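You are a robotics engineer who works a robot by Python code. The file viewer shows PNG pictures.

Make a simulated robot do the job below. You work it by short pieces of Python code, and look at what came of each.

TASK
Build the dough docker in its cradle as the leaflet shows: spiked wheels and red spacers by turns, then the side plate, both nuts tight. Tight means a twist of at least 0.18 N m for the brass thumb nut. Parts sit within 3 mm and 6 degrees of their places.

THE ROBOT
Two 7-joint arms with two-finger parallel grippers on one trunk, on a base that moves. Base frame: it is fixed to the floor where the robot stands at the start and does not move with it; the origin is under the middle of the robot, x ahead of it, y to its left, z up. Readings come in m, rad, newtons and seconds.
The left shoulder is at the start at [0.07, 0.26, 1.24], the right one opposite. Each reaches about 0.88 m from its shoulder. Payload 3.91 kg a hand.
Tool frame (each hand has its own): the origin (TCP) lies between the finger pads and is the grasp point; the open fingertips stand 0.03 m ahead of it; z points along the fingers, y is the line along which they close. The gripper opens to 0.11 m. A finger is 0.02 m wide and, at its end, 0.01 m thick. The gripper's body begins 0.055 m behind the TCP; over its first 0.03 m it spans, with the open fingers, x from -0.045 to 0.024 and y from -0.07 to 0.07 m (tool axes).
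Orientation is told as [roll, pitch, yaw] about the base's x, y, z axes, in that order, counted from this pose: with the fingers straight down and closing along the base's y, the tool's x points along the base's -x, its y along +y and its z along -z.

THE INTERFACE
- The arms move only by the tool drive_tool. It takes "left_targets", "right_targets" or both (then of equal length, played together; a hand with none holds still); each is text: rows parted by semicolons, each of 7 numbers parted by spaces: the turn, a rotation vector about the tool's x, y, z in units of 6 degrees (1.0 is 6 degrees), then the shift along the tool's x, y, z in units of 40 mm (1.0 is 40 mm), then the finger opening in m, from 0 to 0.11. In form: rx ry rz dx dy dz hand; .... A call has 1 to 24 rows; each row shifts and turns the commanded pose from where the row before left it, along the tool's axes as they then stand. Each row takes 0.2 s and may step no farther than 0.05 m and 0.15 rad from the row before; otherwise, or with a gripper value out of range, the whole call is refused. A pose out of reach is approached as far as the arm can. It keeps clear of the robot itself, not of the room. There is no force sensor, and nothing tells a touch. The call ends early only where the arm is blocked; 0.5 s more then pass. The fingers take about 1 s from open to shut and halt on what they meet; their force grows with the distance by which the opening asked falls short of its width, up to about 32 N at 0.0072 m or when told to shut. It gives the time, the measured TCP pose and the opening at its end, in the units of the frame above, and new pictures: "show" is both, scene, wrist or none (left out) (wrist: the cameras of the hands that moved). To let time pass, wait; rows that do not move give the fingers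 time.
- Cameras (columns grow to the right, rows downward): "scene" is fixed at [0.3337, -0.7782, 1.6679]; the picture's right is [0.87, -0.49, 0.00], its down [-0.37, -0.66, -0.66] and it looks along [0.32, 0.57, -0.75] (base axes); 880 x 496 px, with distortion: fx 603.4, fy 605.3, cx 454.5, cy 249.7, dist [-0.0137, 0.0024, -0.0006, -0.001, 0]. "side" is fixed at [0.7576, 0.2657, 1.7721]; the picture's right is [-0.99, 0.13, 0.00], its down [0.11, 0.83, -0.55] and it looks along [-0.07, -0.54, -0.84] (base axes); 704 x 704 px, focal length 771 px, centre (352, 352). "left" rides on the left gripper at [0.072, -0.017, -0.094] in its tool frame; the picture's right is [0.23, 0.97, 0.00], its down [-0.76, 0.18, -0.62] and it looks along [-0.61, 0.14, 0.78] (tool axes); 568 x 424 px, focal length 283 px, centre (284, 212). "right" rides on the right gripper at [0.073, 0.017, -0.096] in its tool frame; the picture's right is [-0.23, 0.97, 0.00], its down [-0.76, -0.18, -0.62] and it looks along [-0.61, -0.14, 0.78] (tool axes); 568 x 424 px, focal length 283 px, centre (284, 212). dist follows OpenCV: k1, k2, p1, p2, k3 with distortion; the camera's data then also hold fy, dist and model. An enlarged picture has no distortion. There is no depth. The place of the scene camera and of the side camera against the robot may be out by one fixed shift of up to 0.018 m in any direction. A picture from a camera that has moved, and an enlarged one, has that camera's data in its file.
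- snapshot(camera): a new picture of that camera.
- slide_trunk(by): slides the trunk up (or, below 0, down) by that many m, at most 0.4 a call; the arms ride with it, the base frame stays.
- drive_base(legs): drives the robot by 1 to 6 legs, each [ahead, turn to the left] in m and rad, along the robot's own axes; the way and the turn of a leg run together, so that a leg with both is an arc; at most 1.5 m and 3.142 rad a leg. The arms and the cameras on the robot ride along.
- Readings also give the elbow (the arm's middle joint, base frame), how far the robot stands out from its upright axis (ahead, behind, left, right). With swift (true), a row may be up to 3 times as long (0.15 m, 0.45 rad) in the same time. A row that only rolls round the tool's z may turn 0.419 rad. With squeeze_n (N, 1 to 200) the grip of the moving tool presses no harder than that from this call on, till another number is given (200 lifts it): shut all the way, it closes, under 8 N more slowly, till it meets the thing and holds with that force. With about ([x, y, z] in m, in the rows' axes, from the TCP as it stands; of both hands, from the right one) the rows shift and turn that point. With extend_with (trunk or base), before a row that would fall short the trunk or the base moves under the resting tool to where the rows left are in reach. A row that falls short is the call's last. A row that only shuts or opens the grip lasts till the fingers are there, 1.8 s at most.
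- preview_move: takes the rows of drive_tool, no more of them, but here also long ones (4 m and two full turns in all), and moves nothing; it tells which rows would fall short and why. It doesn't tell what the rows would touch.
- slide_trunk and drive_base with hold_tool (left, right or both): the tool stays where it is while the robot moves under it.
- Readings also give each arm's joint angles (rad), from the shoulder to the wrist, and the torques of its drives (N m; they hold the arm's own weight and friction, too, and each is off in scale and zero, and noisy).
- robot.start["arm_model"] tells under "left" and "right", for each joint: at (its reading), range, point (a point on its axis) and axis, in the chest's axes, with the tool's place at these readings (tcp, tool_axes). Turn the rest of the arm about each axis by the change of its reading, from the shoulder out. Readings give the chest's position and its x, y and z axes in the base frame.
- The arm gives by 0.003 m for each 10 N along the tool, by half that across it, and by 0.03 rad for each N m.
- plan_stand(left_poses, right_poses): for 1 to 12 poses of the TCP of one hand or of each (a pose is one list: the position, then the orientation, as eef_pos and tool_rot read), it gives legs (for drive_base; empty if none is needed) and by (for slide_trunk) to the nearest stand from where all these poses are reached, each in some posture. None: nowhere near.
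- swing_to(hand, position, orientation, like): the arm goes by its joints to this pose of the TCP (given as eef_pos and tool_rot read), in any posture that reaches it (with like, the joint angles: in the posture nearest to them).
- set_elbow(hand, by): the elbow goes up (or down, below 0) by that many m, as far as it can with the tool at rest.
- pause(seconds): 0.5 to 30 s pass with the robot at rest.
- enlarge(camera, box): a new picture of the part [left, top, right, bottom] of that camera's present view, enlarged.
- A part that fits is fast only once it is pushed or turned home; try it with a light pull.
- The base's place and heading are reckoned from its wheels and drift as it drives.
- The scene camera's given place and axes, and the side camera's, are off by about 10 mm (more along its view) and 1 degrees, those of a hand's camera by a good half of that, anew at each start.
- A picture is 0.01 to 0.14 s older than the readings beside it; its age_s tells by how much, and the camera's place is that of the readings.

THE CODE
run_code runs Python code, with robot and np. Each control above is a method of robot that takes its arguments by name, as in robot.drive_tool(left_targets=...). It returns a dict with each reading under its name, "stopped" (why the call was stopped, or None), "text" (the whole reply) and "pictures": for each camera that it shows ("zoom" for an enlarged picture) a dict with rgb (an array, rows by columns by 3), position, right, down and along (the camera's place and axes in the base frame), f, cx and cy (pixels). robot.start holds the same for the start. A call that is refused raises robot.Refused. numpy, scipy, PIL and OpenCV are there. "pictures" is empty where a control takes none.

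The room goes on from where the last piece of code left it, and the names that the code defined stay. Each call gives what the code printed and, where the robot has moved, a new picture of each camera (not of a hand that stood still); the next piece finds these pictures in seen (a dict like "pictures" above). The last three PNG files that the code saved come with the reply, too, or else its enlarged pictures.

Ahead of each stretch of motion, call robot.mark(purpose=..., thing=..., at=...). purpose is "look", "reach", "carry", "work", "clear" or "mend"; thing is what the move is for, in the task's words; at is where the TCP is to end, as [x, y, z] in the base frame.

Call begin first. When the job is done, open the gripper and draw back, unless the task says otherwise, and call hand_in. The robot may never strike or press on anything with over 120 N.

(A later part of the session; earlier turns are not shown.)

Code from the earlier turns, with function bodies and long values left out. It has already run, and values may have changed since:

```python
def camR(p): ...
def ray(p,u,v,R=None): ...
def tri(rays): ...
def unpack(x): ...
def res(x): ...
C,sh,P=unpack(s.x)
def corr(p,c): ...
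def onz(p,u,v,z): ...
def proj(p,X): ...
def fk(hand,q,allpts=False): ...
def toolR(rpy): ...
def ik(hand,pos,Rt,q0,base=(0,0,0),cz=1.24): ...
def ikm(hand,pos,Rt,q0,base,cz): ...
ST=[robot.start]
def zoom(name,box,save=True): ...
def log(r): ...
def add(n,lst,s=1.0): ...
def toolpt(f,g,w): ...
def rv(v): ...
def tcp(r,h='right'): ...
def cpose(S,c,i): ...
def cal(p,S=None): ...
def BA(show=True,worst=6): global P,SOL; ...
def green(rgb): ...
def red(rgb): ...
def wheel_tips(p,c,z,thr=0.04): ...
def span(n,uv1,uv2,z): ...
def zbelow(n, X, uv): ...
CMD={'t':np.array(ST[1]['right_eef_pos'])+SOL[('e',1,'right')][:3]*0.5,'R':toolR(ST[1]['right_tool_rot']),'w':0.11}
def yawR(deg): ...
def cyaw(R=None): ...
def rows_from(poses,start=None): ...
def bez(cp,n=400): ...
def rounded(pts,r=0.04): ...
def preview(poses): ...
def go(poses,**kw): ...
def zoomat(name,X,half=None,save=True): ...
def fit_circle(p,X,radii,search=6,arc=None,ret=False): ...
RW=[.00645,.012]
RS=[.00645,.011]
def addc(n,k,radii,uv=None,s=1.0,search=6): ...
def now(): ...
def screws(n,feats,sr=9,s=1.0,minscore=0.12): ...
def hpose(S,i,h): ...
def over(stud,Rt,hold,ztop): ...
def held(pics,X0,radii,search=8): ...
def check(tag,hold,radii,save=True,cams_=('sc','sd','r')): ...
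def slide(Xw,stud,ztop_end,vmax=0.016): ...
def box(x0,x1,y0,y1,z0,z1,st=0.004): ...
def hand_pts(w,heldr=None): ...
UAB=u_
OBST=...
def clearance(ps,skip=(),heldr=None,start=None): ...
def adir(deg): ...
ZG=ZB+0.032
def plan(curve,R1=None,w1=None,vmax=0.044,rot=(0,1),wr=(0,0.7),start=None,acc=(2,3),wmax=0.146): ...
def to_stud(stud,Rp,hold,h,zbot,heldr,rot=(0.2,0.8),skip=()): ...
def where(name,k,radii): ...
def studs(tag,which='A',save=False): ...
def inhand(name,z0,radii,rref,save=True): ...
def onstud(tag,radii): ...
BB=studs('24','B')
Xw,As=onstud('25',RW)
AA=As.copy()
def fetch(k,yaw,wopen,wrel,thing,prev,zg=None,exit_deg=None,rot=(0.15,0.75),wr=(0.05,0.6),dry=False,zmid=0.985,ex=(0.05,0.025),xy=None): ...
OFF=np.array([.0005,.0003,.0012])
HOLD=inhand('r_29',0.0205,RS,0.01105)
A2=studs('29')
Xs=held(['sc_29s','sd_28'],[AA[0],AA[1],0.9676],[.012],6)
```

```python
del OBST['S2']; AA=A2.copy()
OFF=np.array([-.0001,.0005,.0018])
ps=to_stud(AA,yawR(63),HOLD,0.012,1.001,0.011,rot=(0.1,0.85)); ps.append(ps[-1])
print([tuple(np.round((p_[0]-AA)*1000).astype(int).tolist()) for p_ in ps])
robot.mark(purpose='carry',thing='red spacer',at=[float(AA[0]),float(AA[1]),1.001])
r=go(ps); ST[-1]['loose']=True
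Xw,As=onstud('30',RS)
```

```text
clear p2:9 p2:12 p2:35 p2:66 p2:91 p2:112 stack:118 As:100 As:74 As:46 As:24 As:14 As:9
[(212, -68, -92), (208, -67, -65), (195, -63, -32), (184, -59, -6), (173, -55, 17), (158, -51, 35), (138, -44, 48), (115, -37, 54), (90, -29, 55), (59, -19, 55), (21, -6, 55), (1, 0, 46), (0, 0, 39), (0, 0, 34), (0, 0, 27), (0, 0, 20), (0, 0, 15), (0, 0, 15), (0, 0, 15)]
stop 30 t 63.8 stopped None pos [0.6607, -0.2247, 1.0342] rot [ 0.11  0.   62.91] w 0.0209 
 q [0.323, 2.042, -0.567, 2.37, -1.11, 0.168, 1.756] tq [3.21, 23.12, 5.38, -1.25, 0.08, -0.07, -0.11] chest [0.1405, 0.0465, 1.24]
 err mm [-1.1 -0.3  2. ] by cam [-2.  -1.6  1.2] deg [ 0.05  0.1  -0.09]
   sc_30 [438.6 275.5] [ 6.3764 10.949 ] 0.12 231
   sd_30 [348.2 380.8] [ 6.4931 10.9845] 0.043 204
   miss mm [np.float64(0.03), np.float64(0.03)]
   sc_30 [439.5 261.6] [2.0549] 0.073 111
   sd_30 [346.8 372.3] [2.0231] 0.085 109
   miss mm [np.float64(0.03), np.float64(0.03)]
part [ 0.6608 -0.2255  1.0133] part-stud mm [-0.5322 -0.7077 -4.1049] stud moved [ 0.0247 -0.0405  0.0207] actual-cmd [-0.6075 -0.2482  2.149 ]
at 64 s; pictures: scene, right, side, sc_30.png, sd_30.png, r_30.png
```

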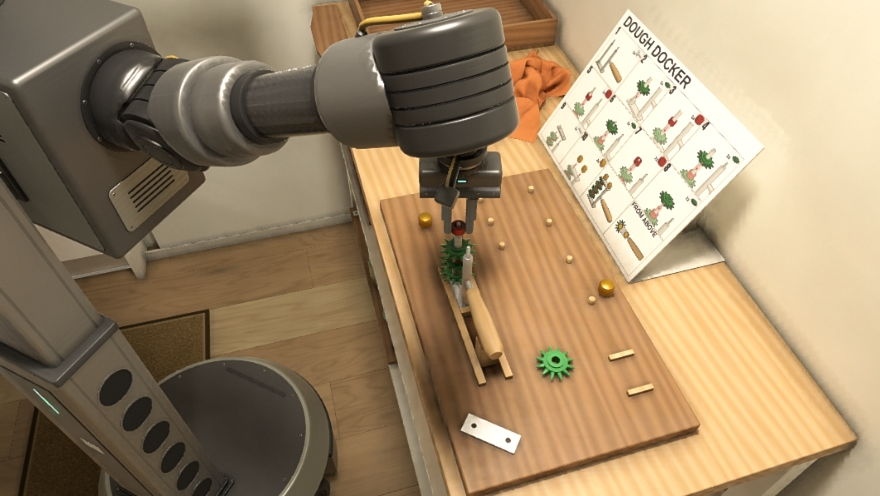

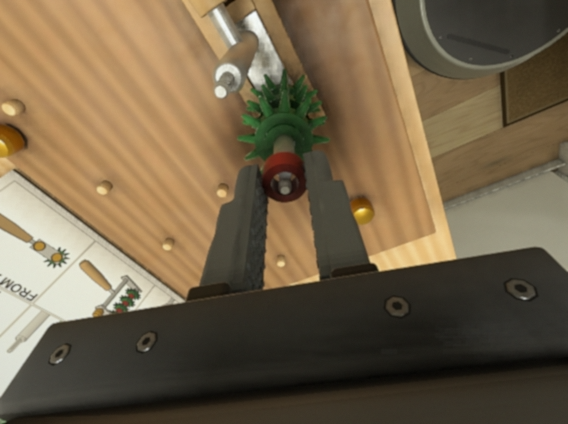

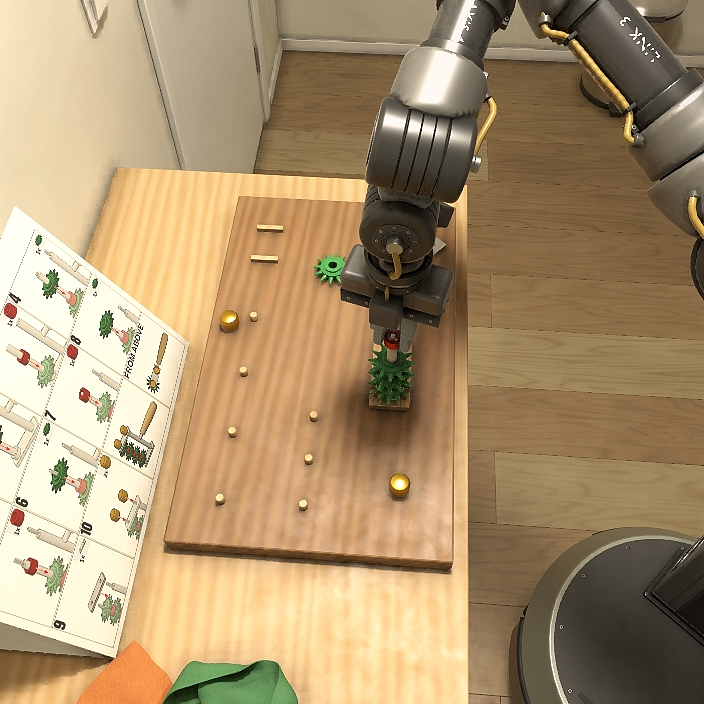

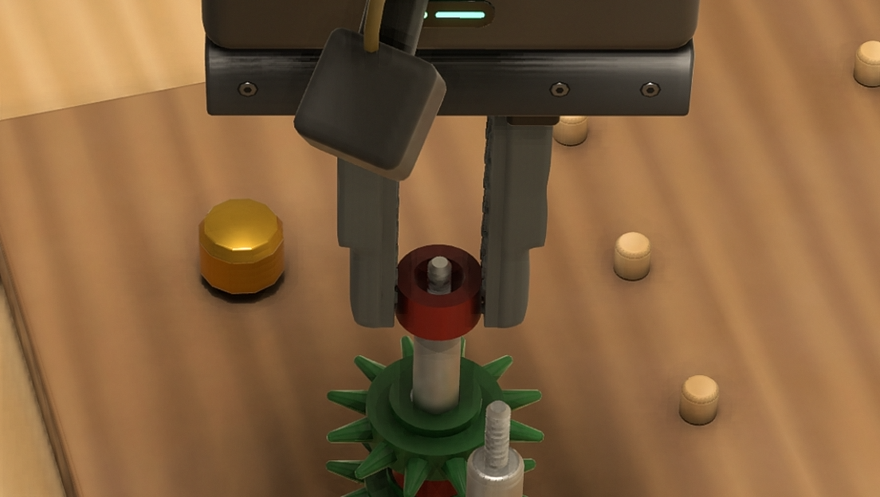

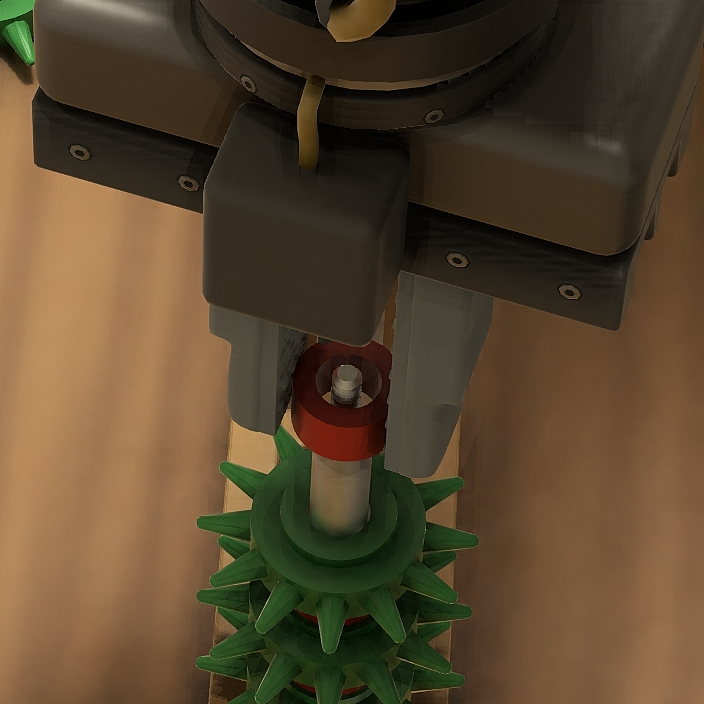

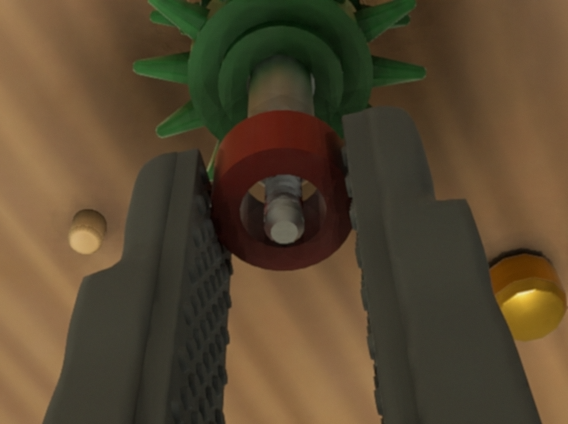

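```python
AA=As.copy()
r=go(slide(Xw+(As-Xw)*[0.15,0.15,0],AA,0.981)); ST[-1]['loose']=True
X0,nm=check('31',HOLD,RS,cams_=('sc',))
OBST['stack2']=(P['A'],.011,.98)
def fetch2(cv,yaw,wopen,wrel,thing,prev,k,rot=(0.2,0.8),wr=(0.2,0.6),dry=False,extra=0):
    c0=CMD['t'].copy(); op=[(c0,CMD['R'],wrel)]
    ps=plan(cv,yawR(yaw),wopen,start=op[-1],rot=rot,wr=wr,acc=(2,3)); ps+=[ps[-1]]*extra
    clearance(op+ps,skip=[k])
    if dry: return op+ps
    robot.mark(purpose='clear',thing=prev,at=[float(v) for v in c0]); go(op); ST[-1]['loose']=True
    robot.mark(purpose='reach',thing=thing,at=[float(v) for v in cv[-1]]); go(ps); ST[-1]['loose']=True
OFF=np.array([.0003,.0,.0012])
c0=CMD['t'].copy(); tg=np.array([P['W1'][0],P['W1'][1],ZG+0.0005])-OFF
cv=rounded([c0,c0+[0.002,0,0.066],[0.715,-0.33,1.055],tg*[1,1,0]+[0,0,0.99],tg],r=[0.018,0.06,0.04])
preview(fetch2(cv,59.7,0.071,0.036,'spiked wheel','red spacer','W1',wr=(0.3,0.7),dry=True))
```

```text
stop 31 t 65.6 stopped None pos [0.6626, -0.2231, 1.0022] rot [ 0.11  0.   62.91] w 0.0209 
 q [0.295, 1.972, -0.614, 2.353, -1.096, 0.075, 1.745] tq [3.05, 25.01, 5.46, -0.54, 0.05, -0.07, -0.08] chest [0.1406, 0.0465, 1.24]
 err mm [0.4 0.7 2.4] by cam [-1.4 -0.7  1.9] deg [ 0.05  0.1  -0.09]
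clear stack2:-0 stack2:6 stack2:10 As:8 Bs:14 Bs:15 Bs:35 h8:39 h11:29 h12:27 h13:27 h13:22 h13:20
13 rows: every row is in reach
at 66 s; pictures: scene, right, side, sc_31.png
```

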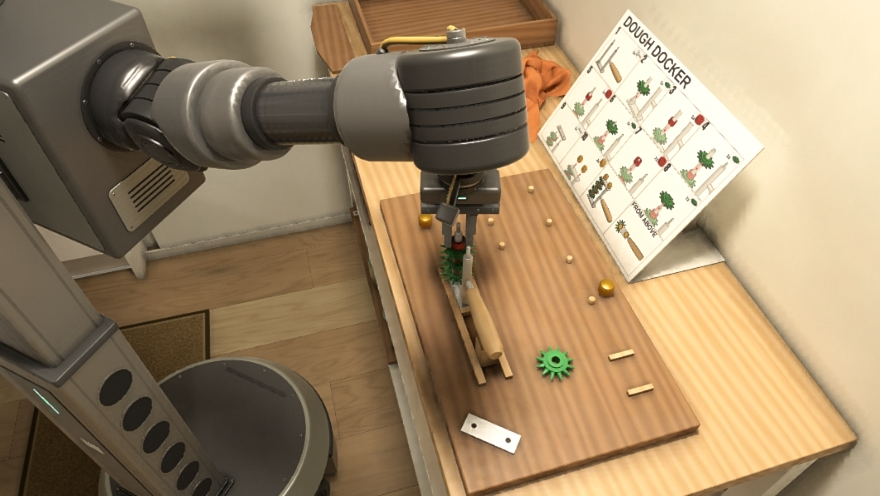

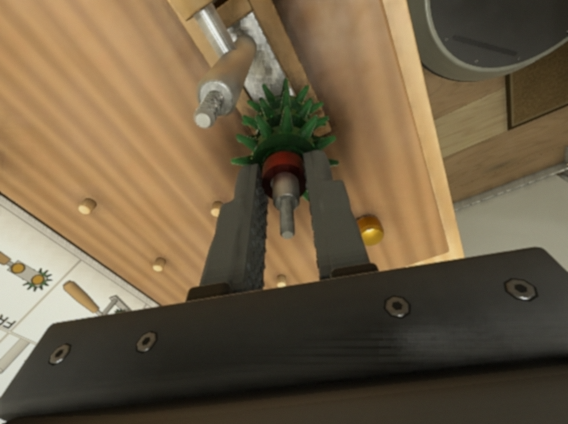

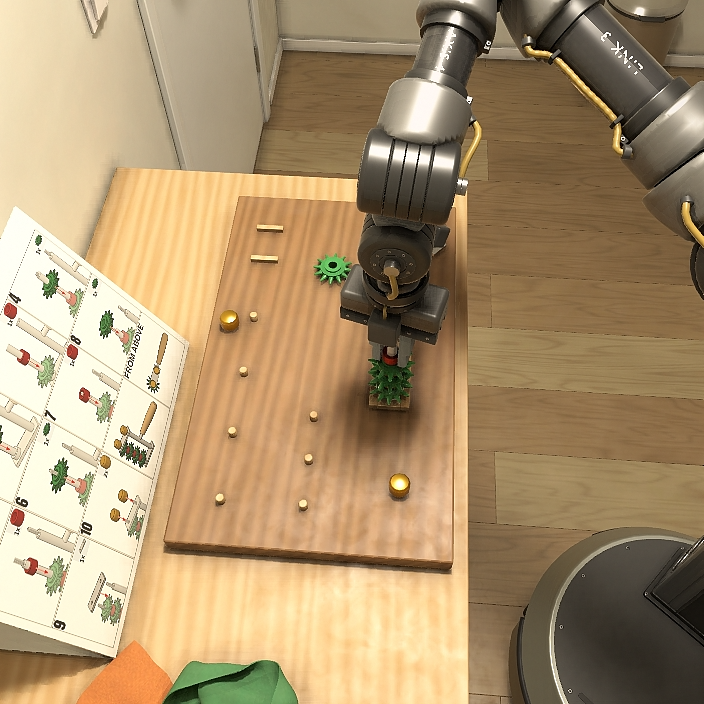

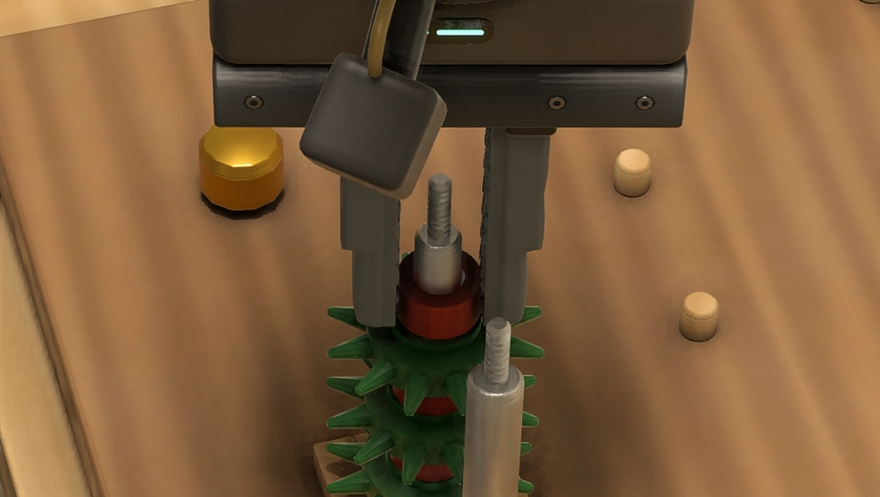

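```python
cv=rounded([c0,c0+[0.002,0,0.076],[0.715,-0.33,1.062],tg*[1,1,0]+[0,0,0.99],tg],r=[0.02,0.06,0.04])
fetch2(cv,59.7,0.071,0.042,'spiked wheel','red spacer','W1',wr=(0.1,0.6))
h=where('r_33','W1',RW); zoomat('sd_33',AA+[0,0,-0.04])
```

```text
clear stack2:1 stack:8 stack2:13 As:14 Bs:23 Bs:19 Bs:28 h8:42 h11:30 h13:27 h13:27 h13:23 h13:20
stop 32 t 66.1 stopped None pos [0.663, -0.2232, 1.0019] rot [ 0.23  0.   62.91] w 0.0422 
 q [0.295, 1.97, -0.616, 2.351, -1.096, 0.075, 1.744] tq [2.9, 24.2, 5.22, -0.23, 0.0, -0.07, -0.08] chest [0.1406, 0.0464, 1.24]
 err mm [0.8 0.6 2.1] by cam [-1.  -0.9  1.6] deg [ 0.1   0.2  -0.09]
stop 33 t 68.9 stopped None pos [0.7101, -0.4352, 0.9176] rot [ 0.23  0.   59.99] w 0.0706 
 q [0.567, 1.957, -1.395, 1.689, -0.757, 0.243, 1.047] tq [1.02, 28.09, 4.43, -1.54, 0.09, -0.08, -0.07] chest [0.1405, 0.0464, 1.24]
 err mm [-1.6  0.7  2.5] by cam [-0.9 -0.4  0.8] deg [0.12 0.2  0.29]
part in tool mm [-1.4249 -0.6203 17.9697] radii [ 6.3887 12.0706] 0.028 240 cmd depth 15.496194433589515
at 69 s; pictures: scene, right, side, r_33.png, sd_33.png
```

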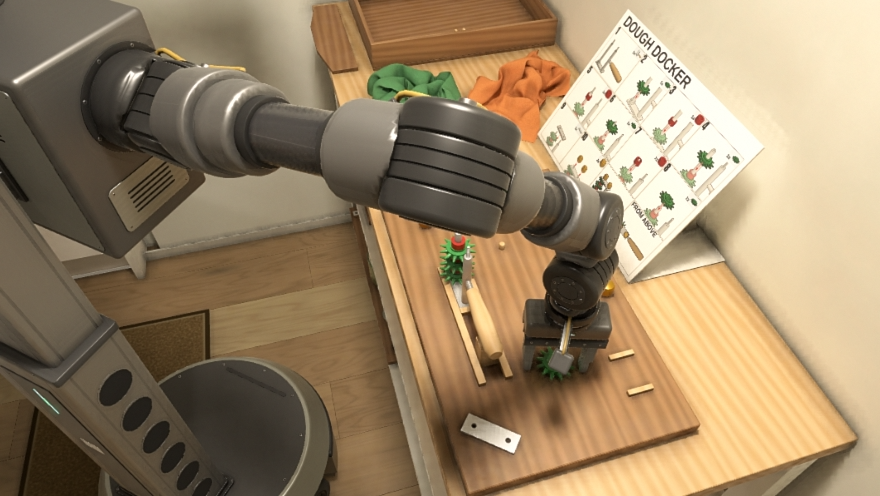

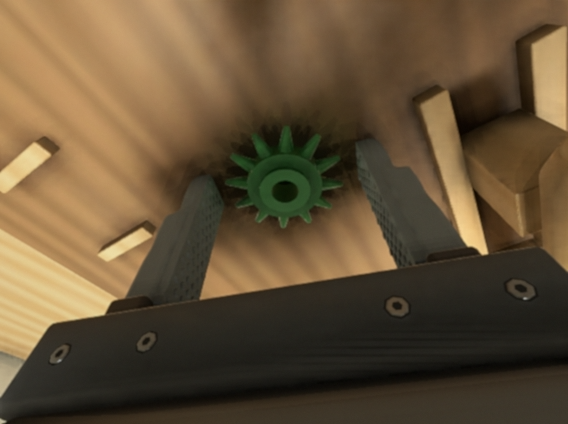

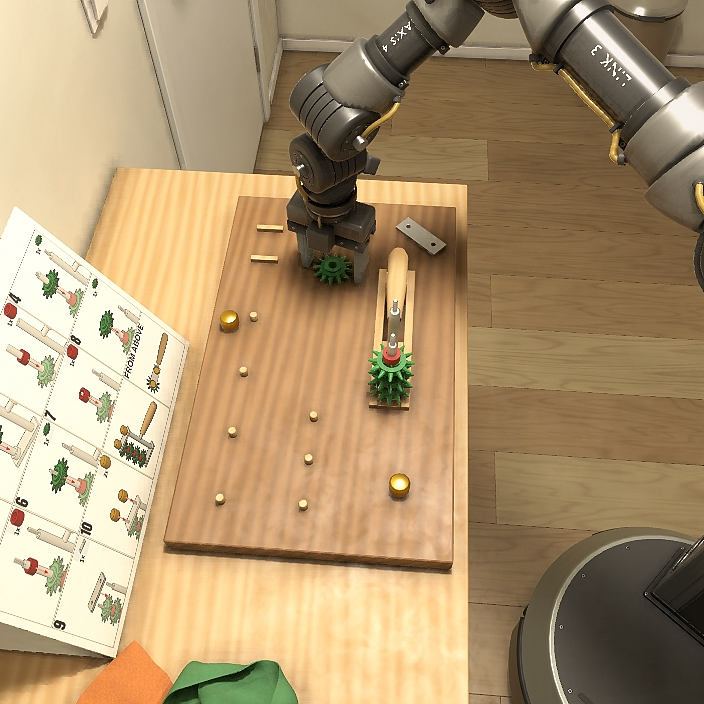

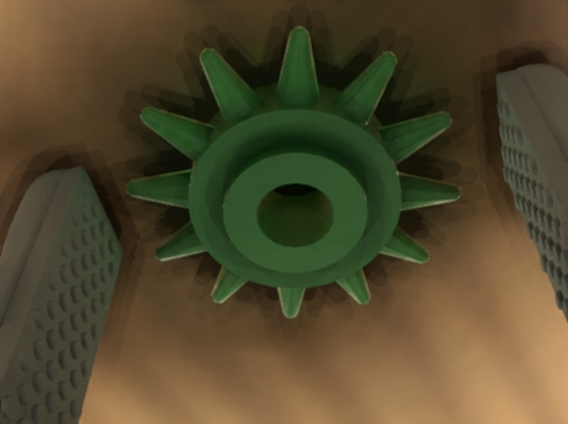

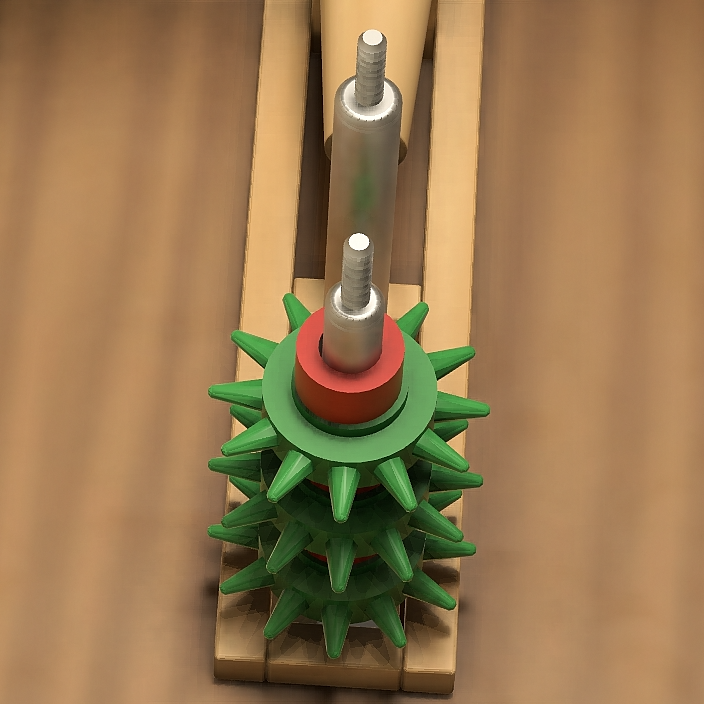

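```python
t1=CMD['t']+CMD['R']@[-0.001,-0.0004,0.0003]
r=go([(t1,CMD['R'],0.066),(t1,CMD['R'],0.050)]); ST[-1]['loose']=True
HOLD=inhand('r_34',0.017,RW,0.01204)
X,uv,rad,e,m=fit_circle('sd_33',AA,[.00205],6); print('stud by side',(X-AA)*1000,rad,e); A2=X
```

```text
stop 34 t 70.3 stopped None pos [0.7116, -0.4358, 0.917] rot [-0.11 -0.06 60.1 ] w 0.0555 
 q [0.569, 1.957, -1.395, 1.693, -0.752, 0.234, 1.051] tq [0.47, 27.21, 4.89, -1.52, 0.07, -0.12, -0.03] chest [0.1405, 0.0464, 1.24]
 err mm [-0.9 -0.6  2.2] by cam [-1.8 -1.3  1.8] deg [-0.01 -0.13  0.4 ]
in hand [-0.3246 -0.0941 17.0436] for given depth [-0.2962 -0.0881 17.0005] [ 6.3985 12.0353] 0.031 240
stud by side [0.0932 0.0272 0.    ] [0.002] 0.03534960399329272
at 70 s; pictures: scene, right, side, r_34.png
```

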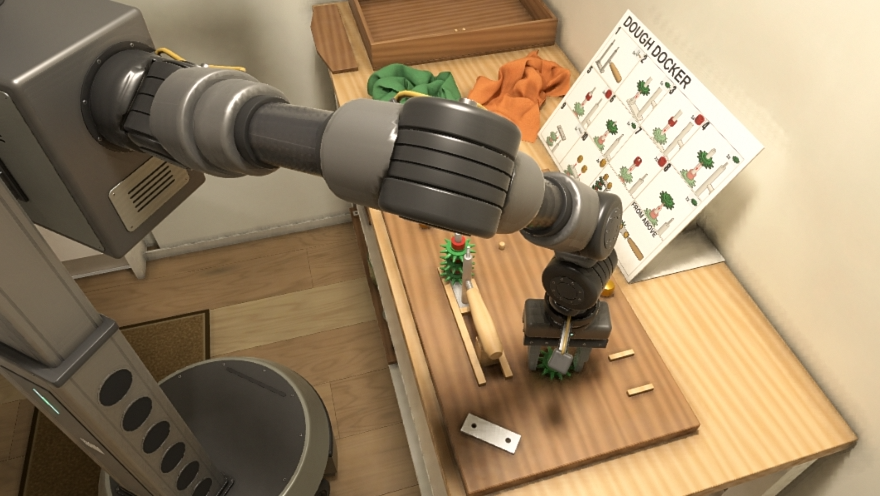

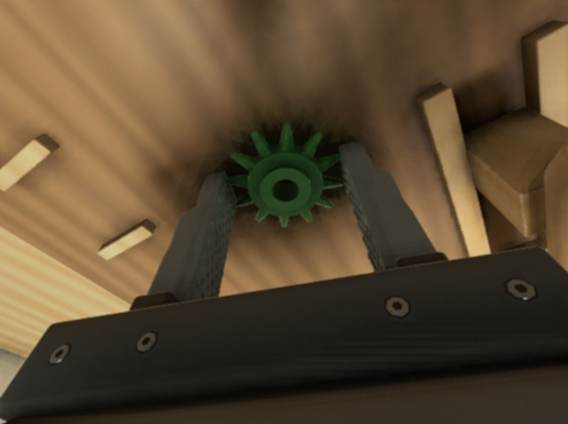

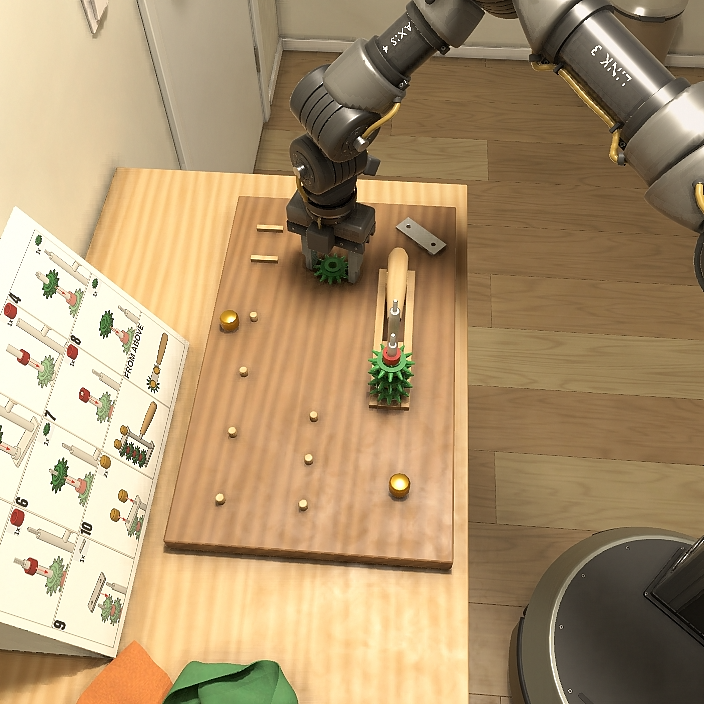

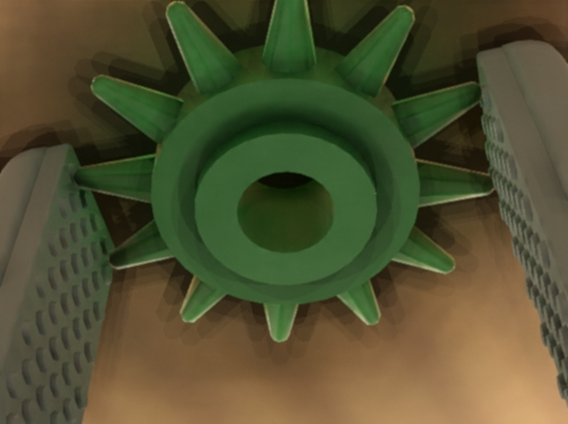

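```python
del OBST['W1']; AA=A2.copy()
OFF=np.array([-.0002,.0002,.0019])
ps=to_stud(AA,yawR(63),HOLD,0.016,1.001,0.0295); ps.append(ps[-1])
print([tuple(np.round((p_[0]-AA)*1000).astype(int).tolist()) for p_ in ps])
robot.mark(purpose='carry',thing='spiked wheel',at=[float(AA[0]),float(AA[1]),1.013])
r=go(ps); ST[-1]['loose']=True
Xw,As=onstud('35',RW)
```

```text
clear h13:22 h13:34 h12:33 h11:34 h9:55 Bs:38 Bs:22 Bs:22 Bs:19 Bs:18
[(51, -210, -91), (50, -207, -65), (46, -191, -25), (42, -174, 14), (35, -145, 44), (25, -105, 55), (15, -63, 55), (5, -21, 55), (0, -1, 45), (0, 0, 39), (0, 0, 34), (0, 0, 27), (0, 0, 20), (0, 0, 15), (0, 0, 15), (0, 0, 15)]
stop 35 t 73.6 stopped None pos [0.6605, -0.224, 1.0345] rot [-0.06 -0.11 62.85] w 0.0555 
 q [0.318, 2.049, -0.569, 2.372, -1.098, 0.164, 1.759] tq [2.52, 23.77, 5.48, -1.65, -0.06, -0.1, -0.11] chest [0.1403, 0.0465, 1.24]
 err mm [-0.9  1.2  2.4] by cam [-1.7  0.1  3.2] deg [ 0.08 -0.1  -0.15]
   sc_35 [440.9 276.4] [ 6.3922 12.0273] 0.052 240
   sd_35 [347.6 380.2] [ 6.4163 11.9878] 0.043 220
   miss mm [np.float64(0.05), np.float64(0.05)]
   sc_35 [442.7 279.4] [2.0837] 0.039 116
   sd_35 [346.5 378.5] [1.984] 0.033 120
   miss mm [np.float64(0.02), np.float64(0.02)]
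part [ 0.6613 -0.224   1.0179] part-stud mm [-0.0976  0.7464  0.4593] stud moved [-0.0289  0.0127 -0.0004] actual-cmd [-0.3265  0.9591  2.8128]
at 74 s; pictures: scene, right, side, sc_35.png, sd_35.png, r_35.png
```

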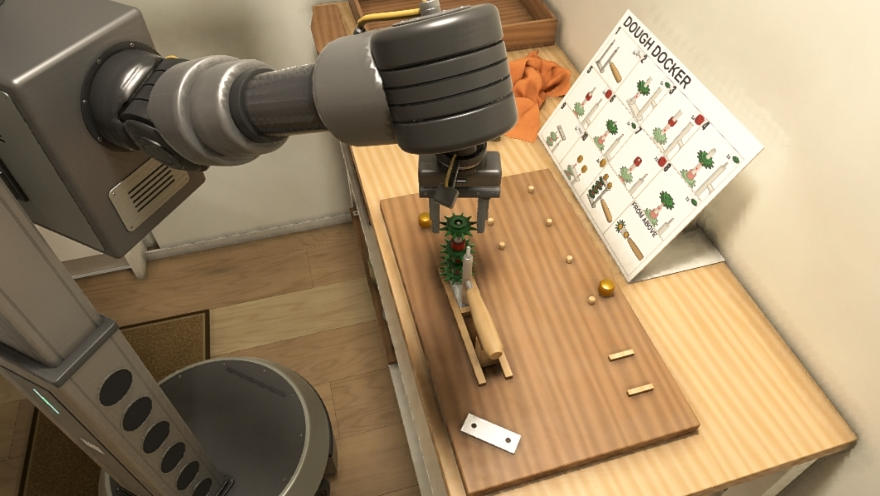

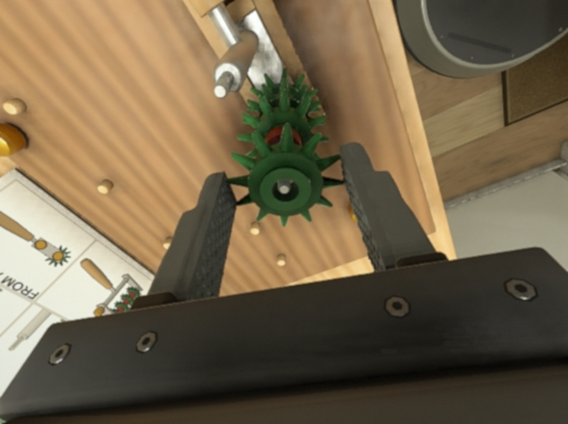

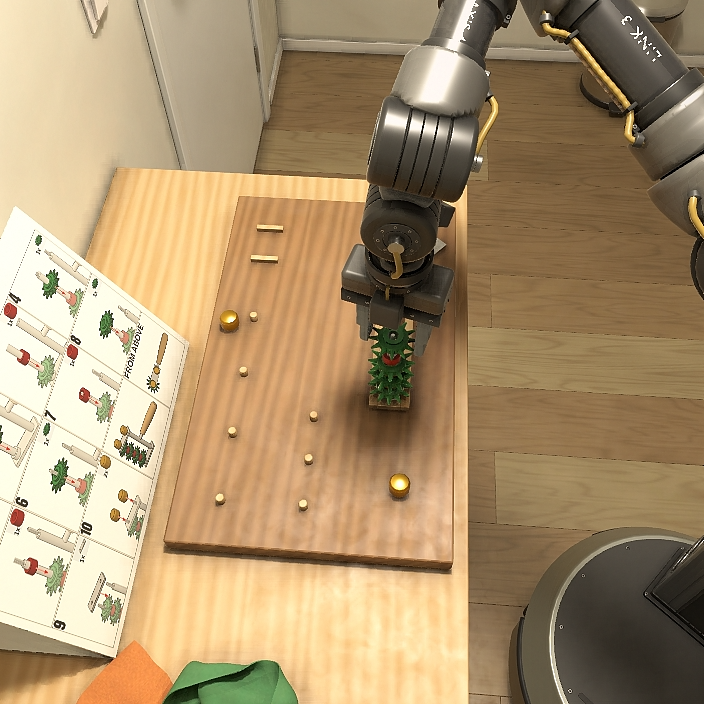

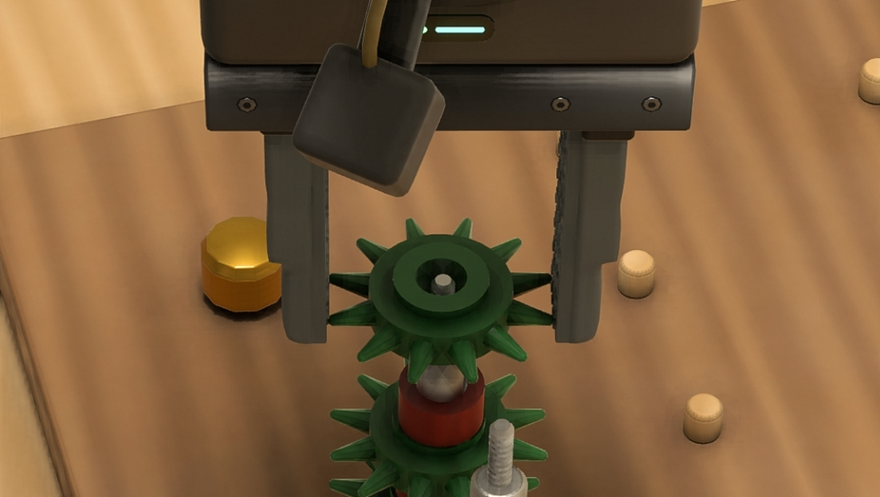

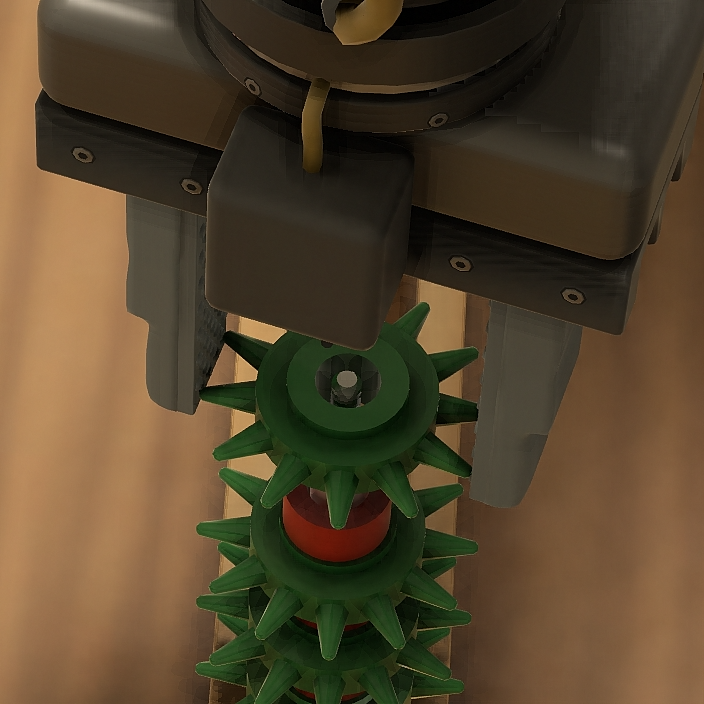

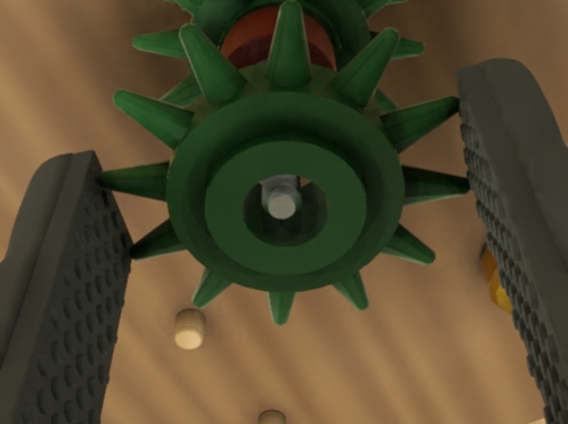

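```python
AA=As.copy()
r=go(slide(Xw+(As-Xw)*[0.15,0.15,0],AA,0.997)); ST[-1]['loose']=True
X0,nm=check('36',HOLD,RW,cams_=('sc',))
OBST['stack']=(P['A'],.0295,.993)
p=cal('sc_frame'); zs=0.943; print('handle end',onz(p,509,389,zs),'neck',zbelow('sc_frame',BB+UAB*0.02,(440,215)), 'r',span('sd_c',(246,450),(366,450),0.945)/2)
H1=held(['sc_c','sd_c'],P['H1'],[.0039],5); H2=held(['sc_c','sd_c'],P['H2'],[.0039],5); PC=(H1+H2)/2; aP=np.rad2deg(np.arctan2(*(H2-H1)[1::-1])); print(H1,H2,PC,aP,np.linalg.norm(H1-H2))
OFF=np.array([-.0002,.0,.0018])
c0=CMD['t'].copy(); tg=np.array([PC[0],PC[1],0.884+0.03+0.004])-OFF
cv=rounded([c0,c0+[0,0,0.066],[0.60,-0.40,1.06],tg*[1,1,0]+[0,0,1.0],tg],r=[0.022,0.07,0.04])
preview(fetch2(cv,aP+180,0.042,0.070,'side plate','spiked wheel','PL',rot=(0.15,0.75),wr=(0.3,0.7),dry=True))
```

```text
stop 36 t 75.1 stopped None pos [0.6624, -0.2231, 1.0139] rot [ 0.   -0.11 62.85] w 0.0555 
 q [0.304, 2.005, -0.606, 2.361, -1.089, 0.105, 1.749] tq [2.7, 24.32, 5.46, -0.8, 0.11, -0.21, -0.01] chest [0.1404, 0.0465, 1.24]
 err mm [0.9 2.8 2.7] by cam [-0.7  0.9  1.9] deg [ 0.1  -0.05 -0.15]
handle end [ 0.6237 -0.4083  0.943 ] neck (np.float64(0.9479), np.float64(1.9)) r 0.013776525164390523
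   sc_c [202.7 242.5] [3.7458] 0.034 120
   sd_c [517.3 260.3] [3.6951] 0.046 120
   miss mm [np.float64(0.09), np.float64(0.09)]
   sc_c [406.6 330.7] [3.7703] 0.04 120
   sd_c [372.9 155.3] [3.7118] 0.041 120
   miss mm [np.float64(0.09), np.float64(0.09)]
[ 0.559  -0.4645  0.888 ] [ 0.5894 -0.5043  0.888 ] [ 0.5742 -0.4844  0.888 ] -52.68688886368399 0.0500816848506514
clear stack:-2 stack:4 stack:9 As:31 Bs:36 Bs:35 Bs:39 Bs:51 Bs:67 h8:63 h10:54 h13:38 h13:28 h13:32 h13:33 h13:18 h13:15
17 rows: every row is in reach
at 75 s; pictures: scene, right, side, sc_36.png
```

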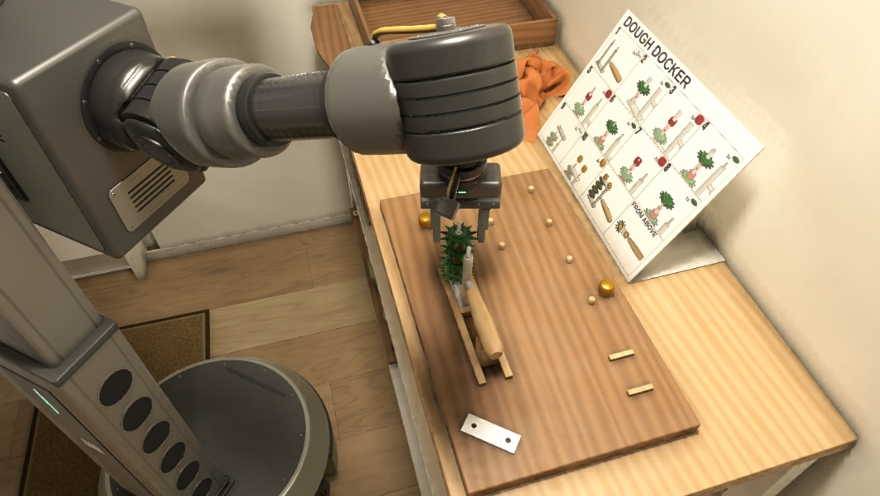

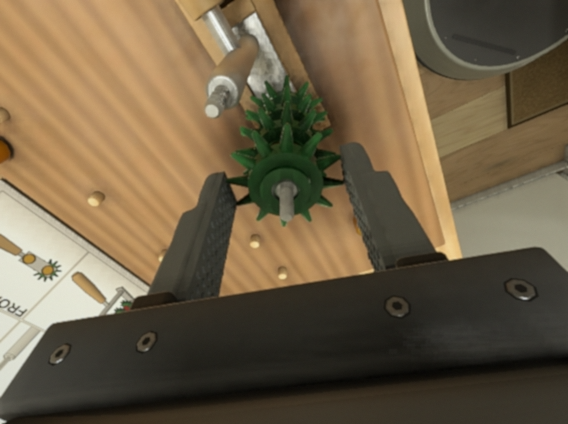

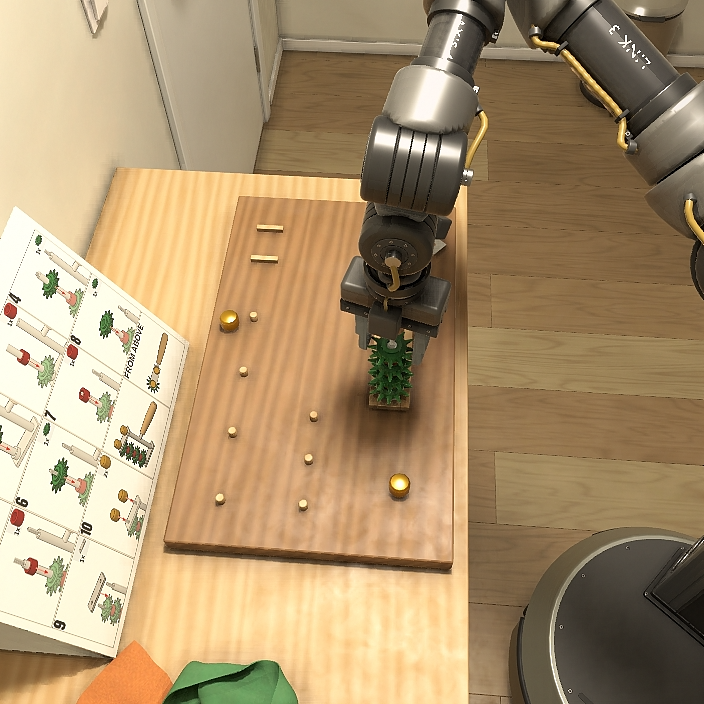

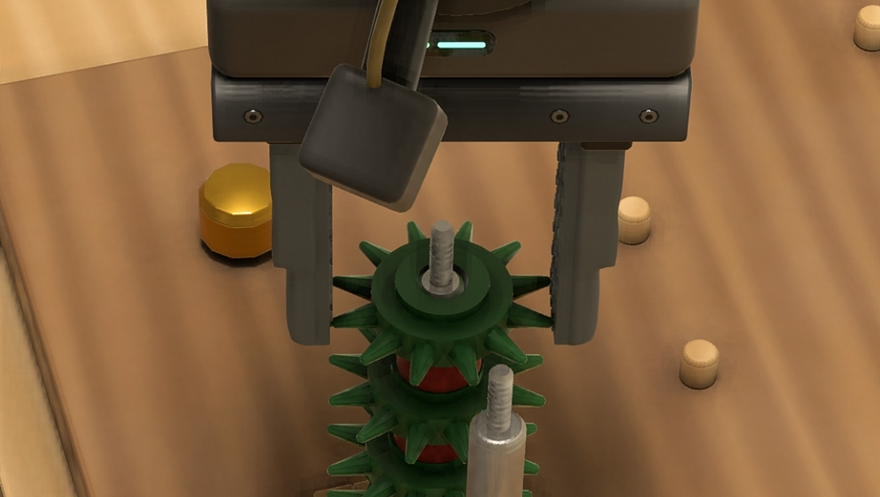

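```python
fetch2(cv,aP+180,0.042,0.070,'side plate','spiked wheel','PL',rot=(0.15,0.75),wr=(0.3,0.7),extra=1)
zoomat('r_38',PC,130); zoomat('sd_38',PC+[0,0,0.03]); zoomat('sc_38',PC+[0,0,0.03])
def plate_tool(name):
    """both holes in the tool frame from the hand camera; depth from their 50 mm spacing"""
    t,R=now(); p=cal(name); out=[]
    for X0 in PLH(t,R):
        X,uv,rad,e,m=fit_circle(p,X0,[.0037],16); X,uv,rad,e,m=fit_circle(p,X,[.0037],4); out.append(X); print('  hole',uv,rad,round(e,3),m)
    k=0.05005/np.linalg.norm(out[0]-out[1]); o=[(p['position']+(X-p['position'])*k-t)@R for X in out]
    print('holes in tool mm',o[0]*1000,o[1]*1000,'scale',k,'angle',np.rad2deg(np.arctan2(*(o[1]-o[0])[1::-1]))); return o
PLH=lambda t,R:(H1,H2)
o=plate_tool('r_38')
```

```text
clear stack:-2 stack:4 stack:9 As:31 Bs:36 Bs:35 Bs:39 Bs:51 Bs:67 h8:63 h10:54 h13:38 h13:28 h13:32 h13:33 h13:18 h13:15 h13:15
stop 37 t 75.7 stopped None pos [0.6619, -0.2228, 1.0136] rot [ 0.   -0.11 62.85] w 0.0694 
 q [0.304, 2.005, -0.606, 2.363, -1.089, 0.103, 1.751] tq [3.14, 23.83, 5.51, -0.64, 0.05, -0.05, -0.03] chest [0.1405, 0.0464, 1.24]
 err mm [0.4 3.1 2.4] by cam [-1.2  1.2  1.6] deg [ 0.1  -0.05 -0.15]
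stop 38 t 79.6 stopped None pos [0.5731, -0.4831, 0.9191] rot [  0.     0.   127.37] w 0.0425 
 q [0.965, 2.238, -1.845, 1.911, -0.738, 0.113, -0.33] tq [-4.5, 17.62, 4.39, -0.67, 0.1, -0.13, -0.05] chest [0.1405, 0.0464, 1.24]
 err mm [-1.3  1.3  2.9] by cam [-2.9  0.9  1.6] deg [0.   0.   0.06]
  hole [304.5061 296.8225] [0.0034] 0.052 120
  hole [252.8374 110.7418] [0.0034] 0.047 118
holes in tool mm [-23.2444  -0.7571  30.4203] [26.8055 -0.7061 30.3987] scale 0.9946004743692327 angle 0.058339291185370644
at 80 s; pictures: scene, right, side, r_38.png, sd_38.png, sc_38.png
```

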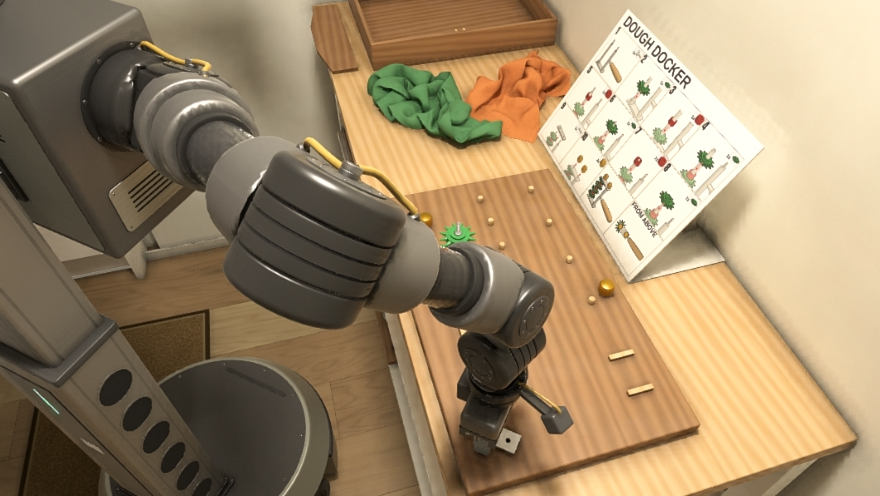

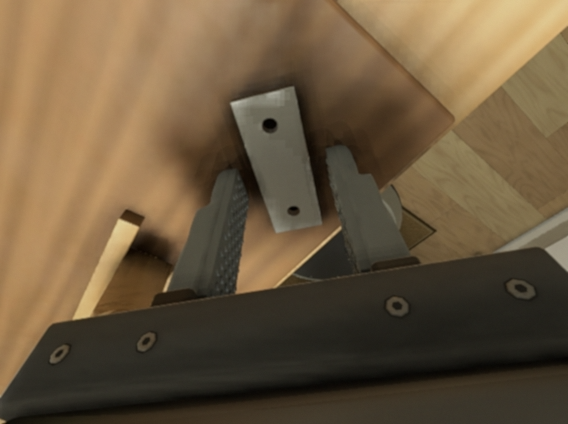

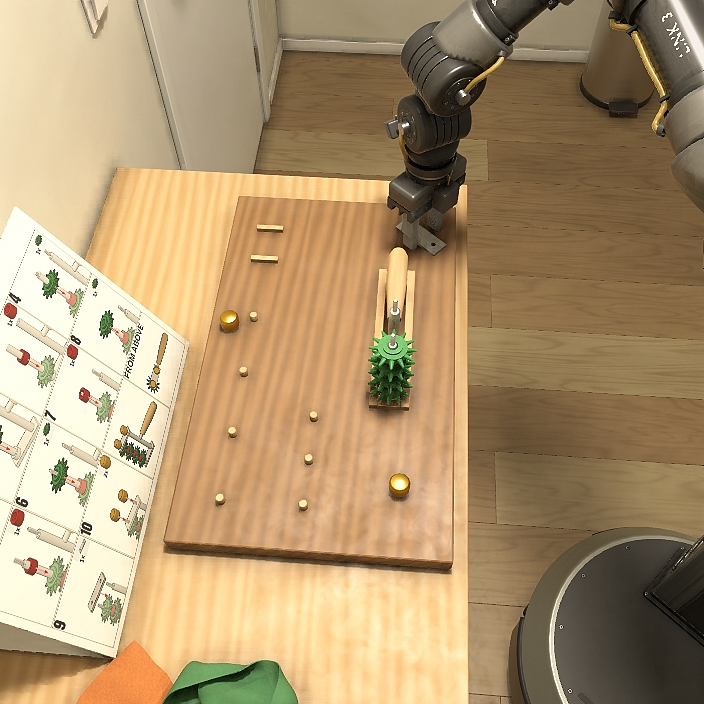

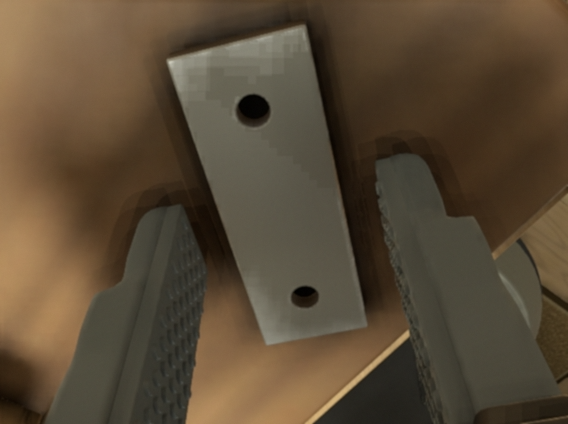

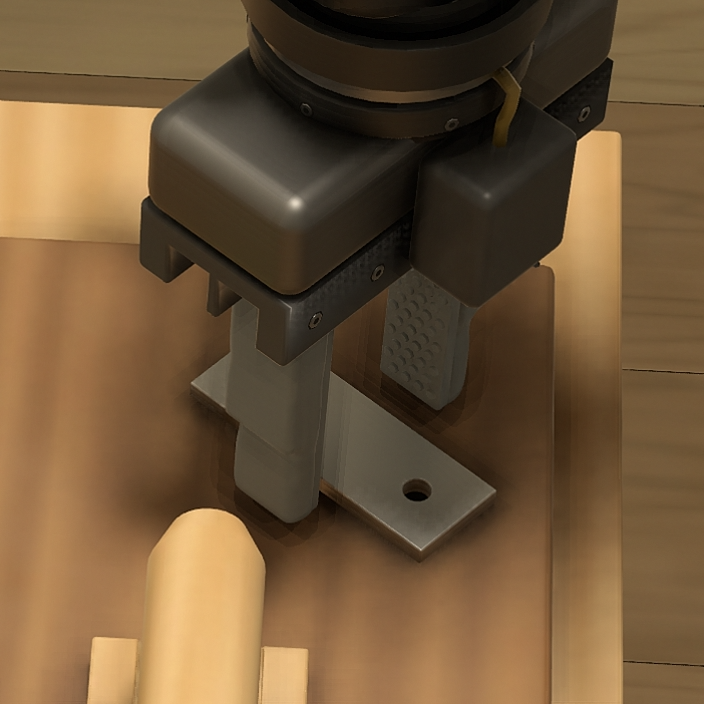

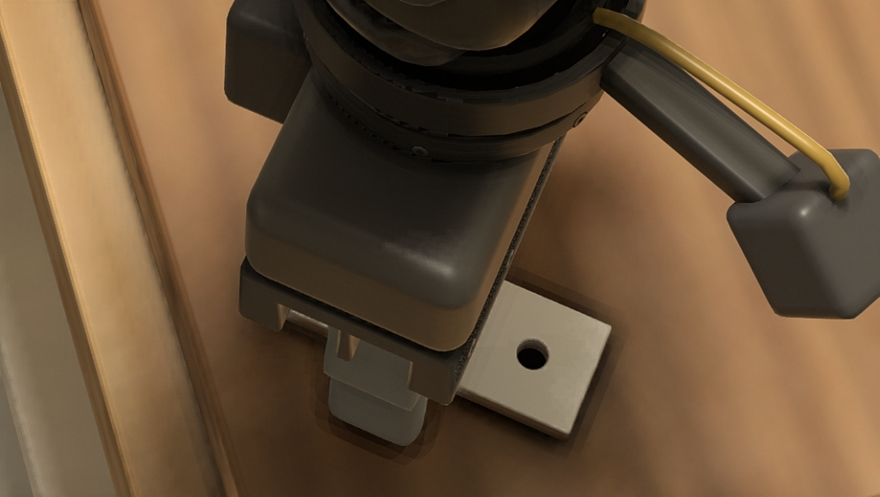

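```python
t1=CMD['t']+CMD['R']@[0.0016,-0.0007,0.0039]
r=go([(t1,CMD['R'],0.042),(t1,CMD['R'],0.040),(t1,CMD['R'],0.0215)]); ST[-1]['loose']=True
zoomat('r_39',PC,130); o=plate_tool('r_39'); zoomat('sd_39',PC+[0,0,0.03])
zoomat('sd_39s',AA+[0,-0.02,-0.02]); zoomat('sc_39s',AA,None,False)
A2=held(['sc_39s','sd_39s'],AA,[.00205],5); B2=fit_circle('sd_39s',BB,[.00205],5)[0]; print(A2,(A2-AA)*1000,B2,(B2-BB)*1000)
print('wheel 4 top',held(['sc_39s','sd_39s'],[AA[0],AA[1],0.9956],[.012],5))
```

```text
stop 39 t 80.8 stopped None pos [0.5745, -0.4844, 0.9147] rot [ -0.11   0.   127.37] w 0.0273 
 q [0.97, 2.225, -1.855, 1.895, -0.731, 0.115, -0.333] tq [-4.41, 16.81, 4.43, -1.59, 0.13, -0.05, -0.1] chest [0.1404, 0.0464, 1.24]
 err mm [-1.4  0.8  2.4] by cam [-0.6  0.7  2.1] deg [ 0.07 -0.09  0.06]
  hole [305.4247 297.9735] [0.0034] 0.054 120
  hole [254.2792 113.3619] [0.0034] 0.049 113
holes in tool mm [-25.8899  -0.1366  25.9049] [24.16   -0.0696 25.8833] scale 0.9934401598629498 angle 0.07670010743105653
   sc_39s [439.4 249.6] [1.9939] 0.055 120
   sd_39s [370.6 378.4] [1.9792] 0.028 120
   miss mm [np.float64(0.04), np.float64(0.04)]
[ 0.6614 -0.2248  1.0174] [-0.0567 -0.0186 -0.0088] [ 0.651  -0.2738  1.0174] [-0.0713 -0.0034  0.    ]
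   sc_39s [436.2 310.1] [11.9957] 0.066 109
   sd_39s [368.4 441.1] [11.9792] 0.029 110
   miss mm [np.float64(0.03), np.float64(0.03)]
wheel 4 top [ 0.661  -0.2246  0.9954]
at 81 s; pictures: scene, right, side, r_39.png, sd_39.png, sd_39s.png
```

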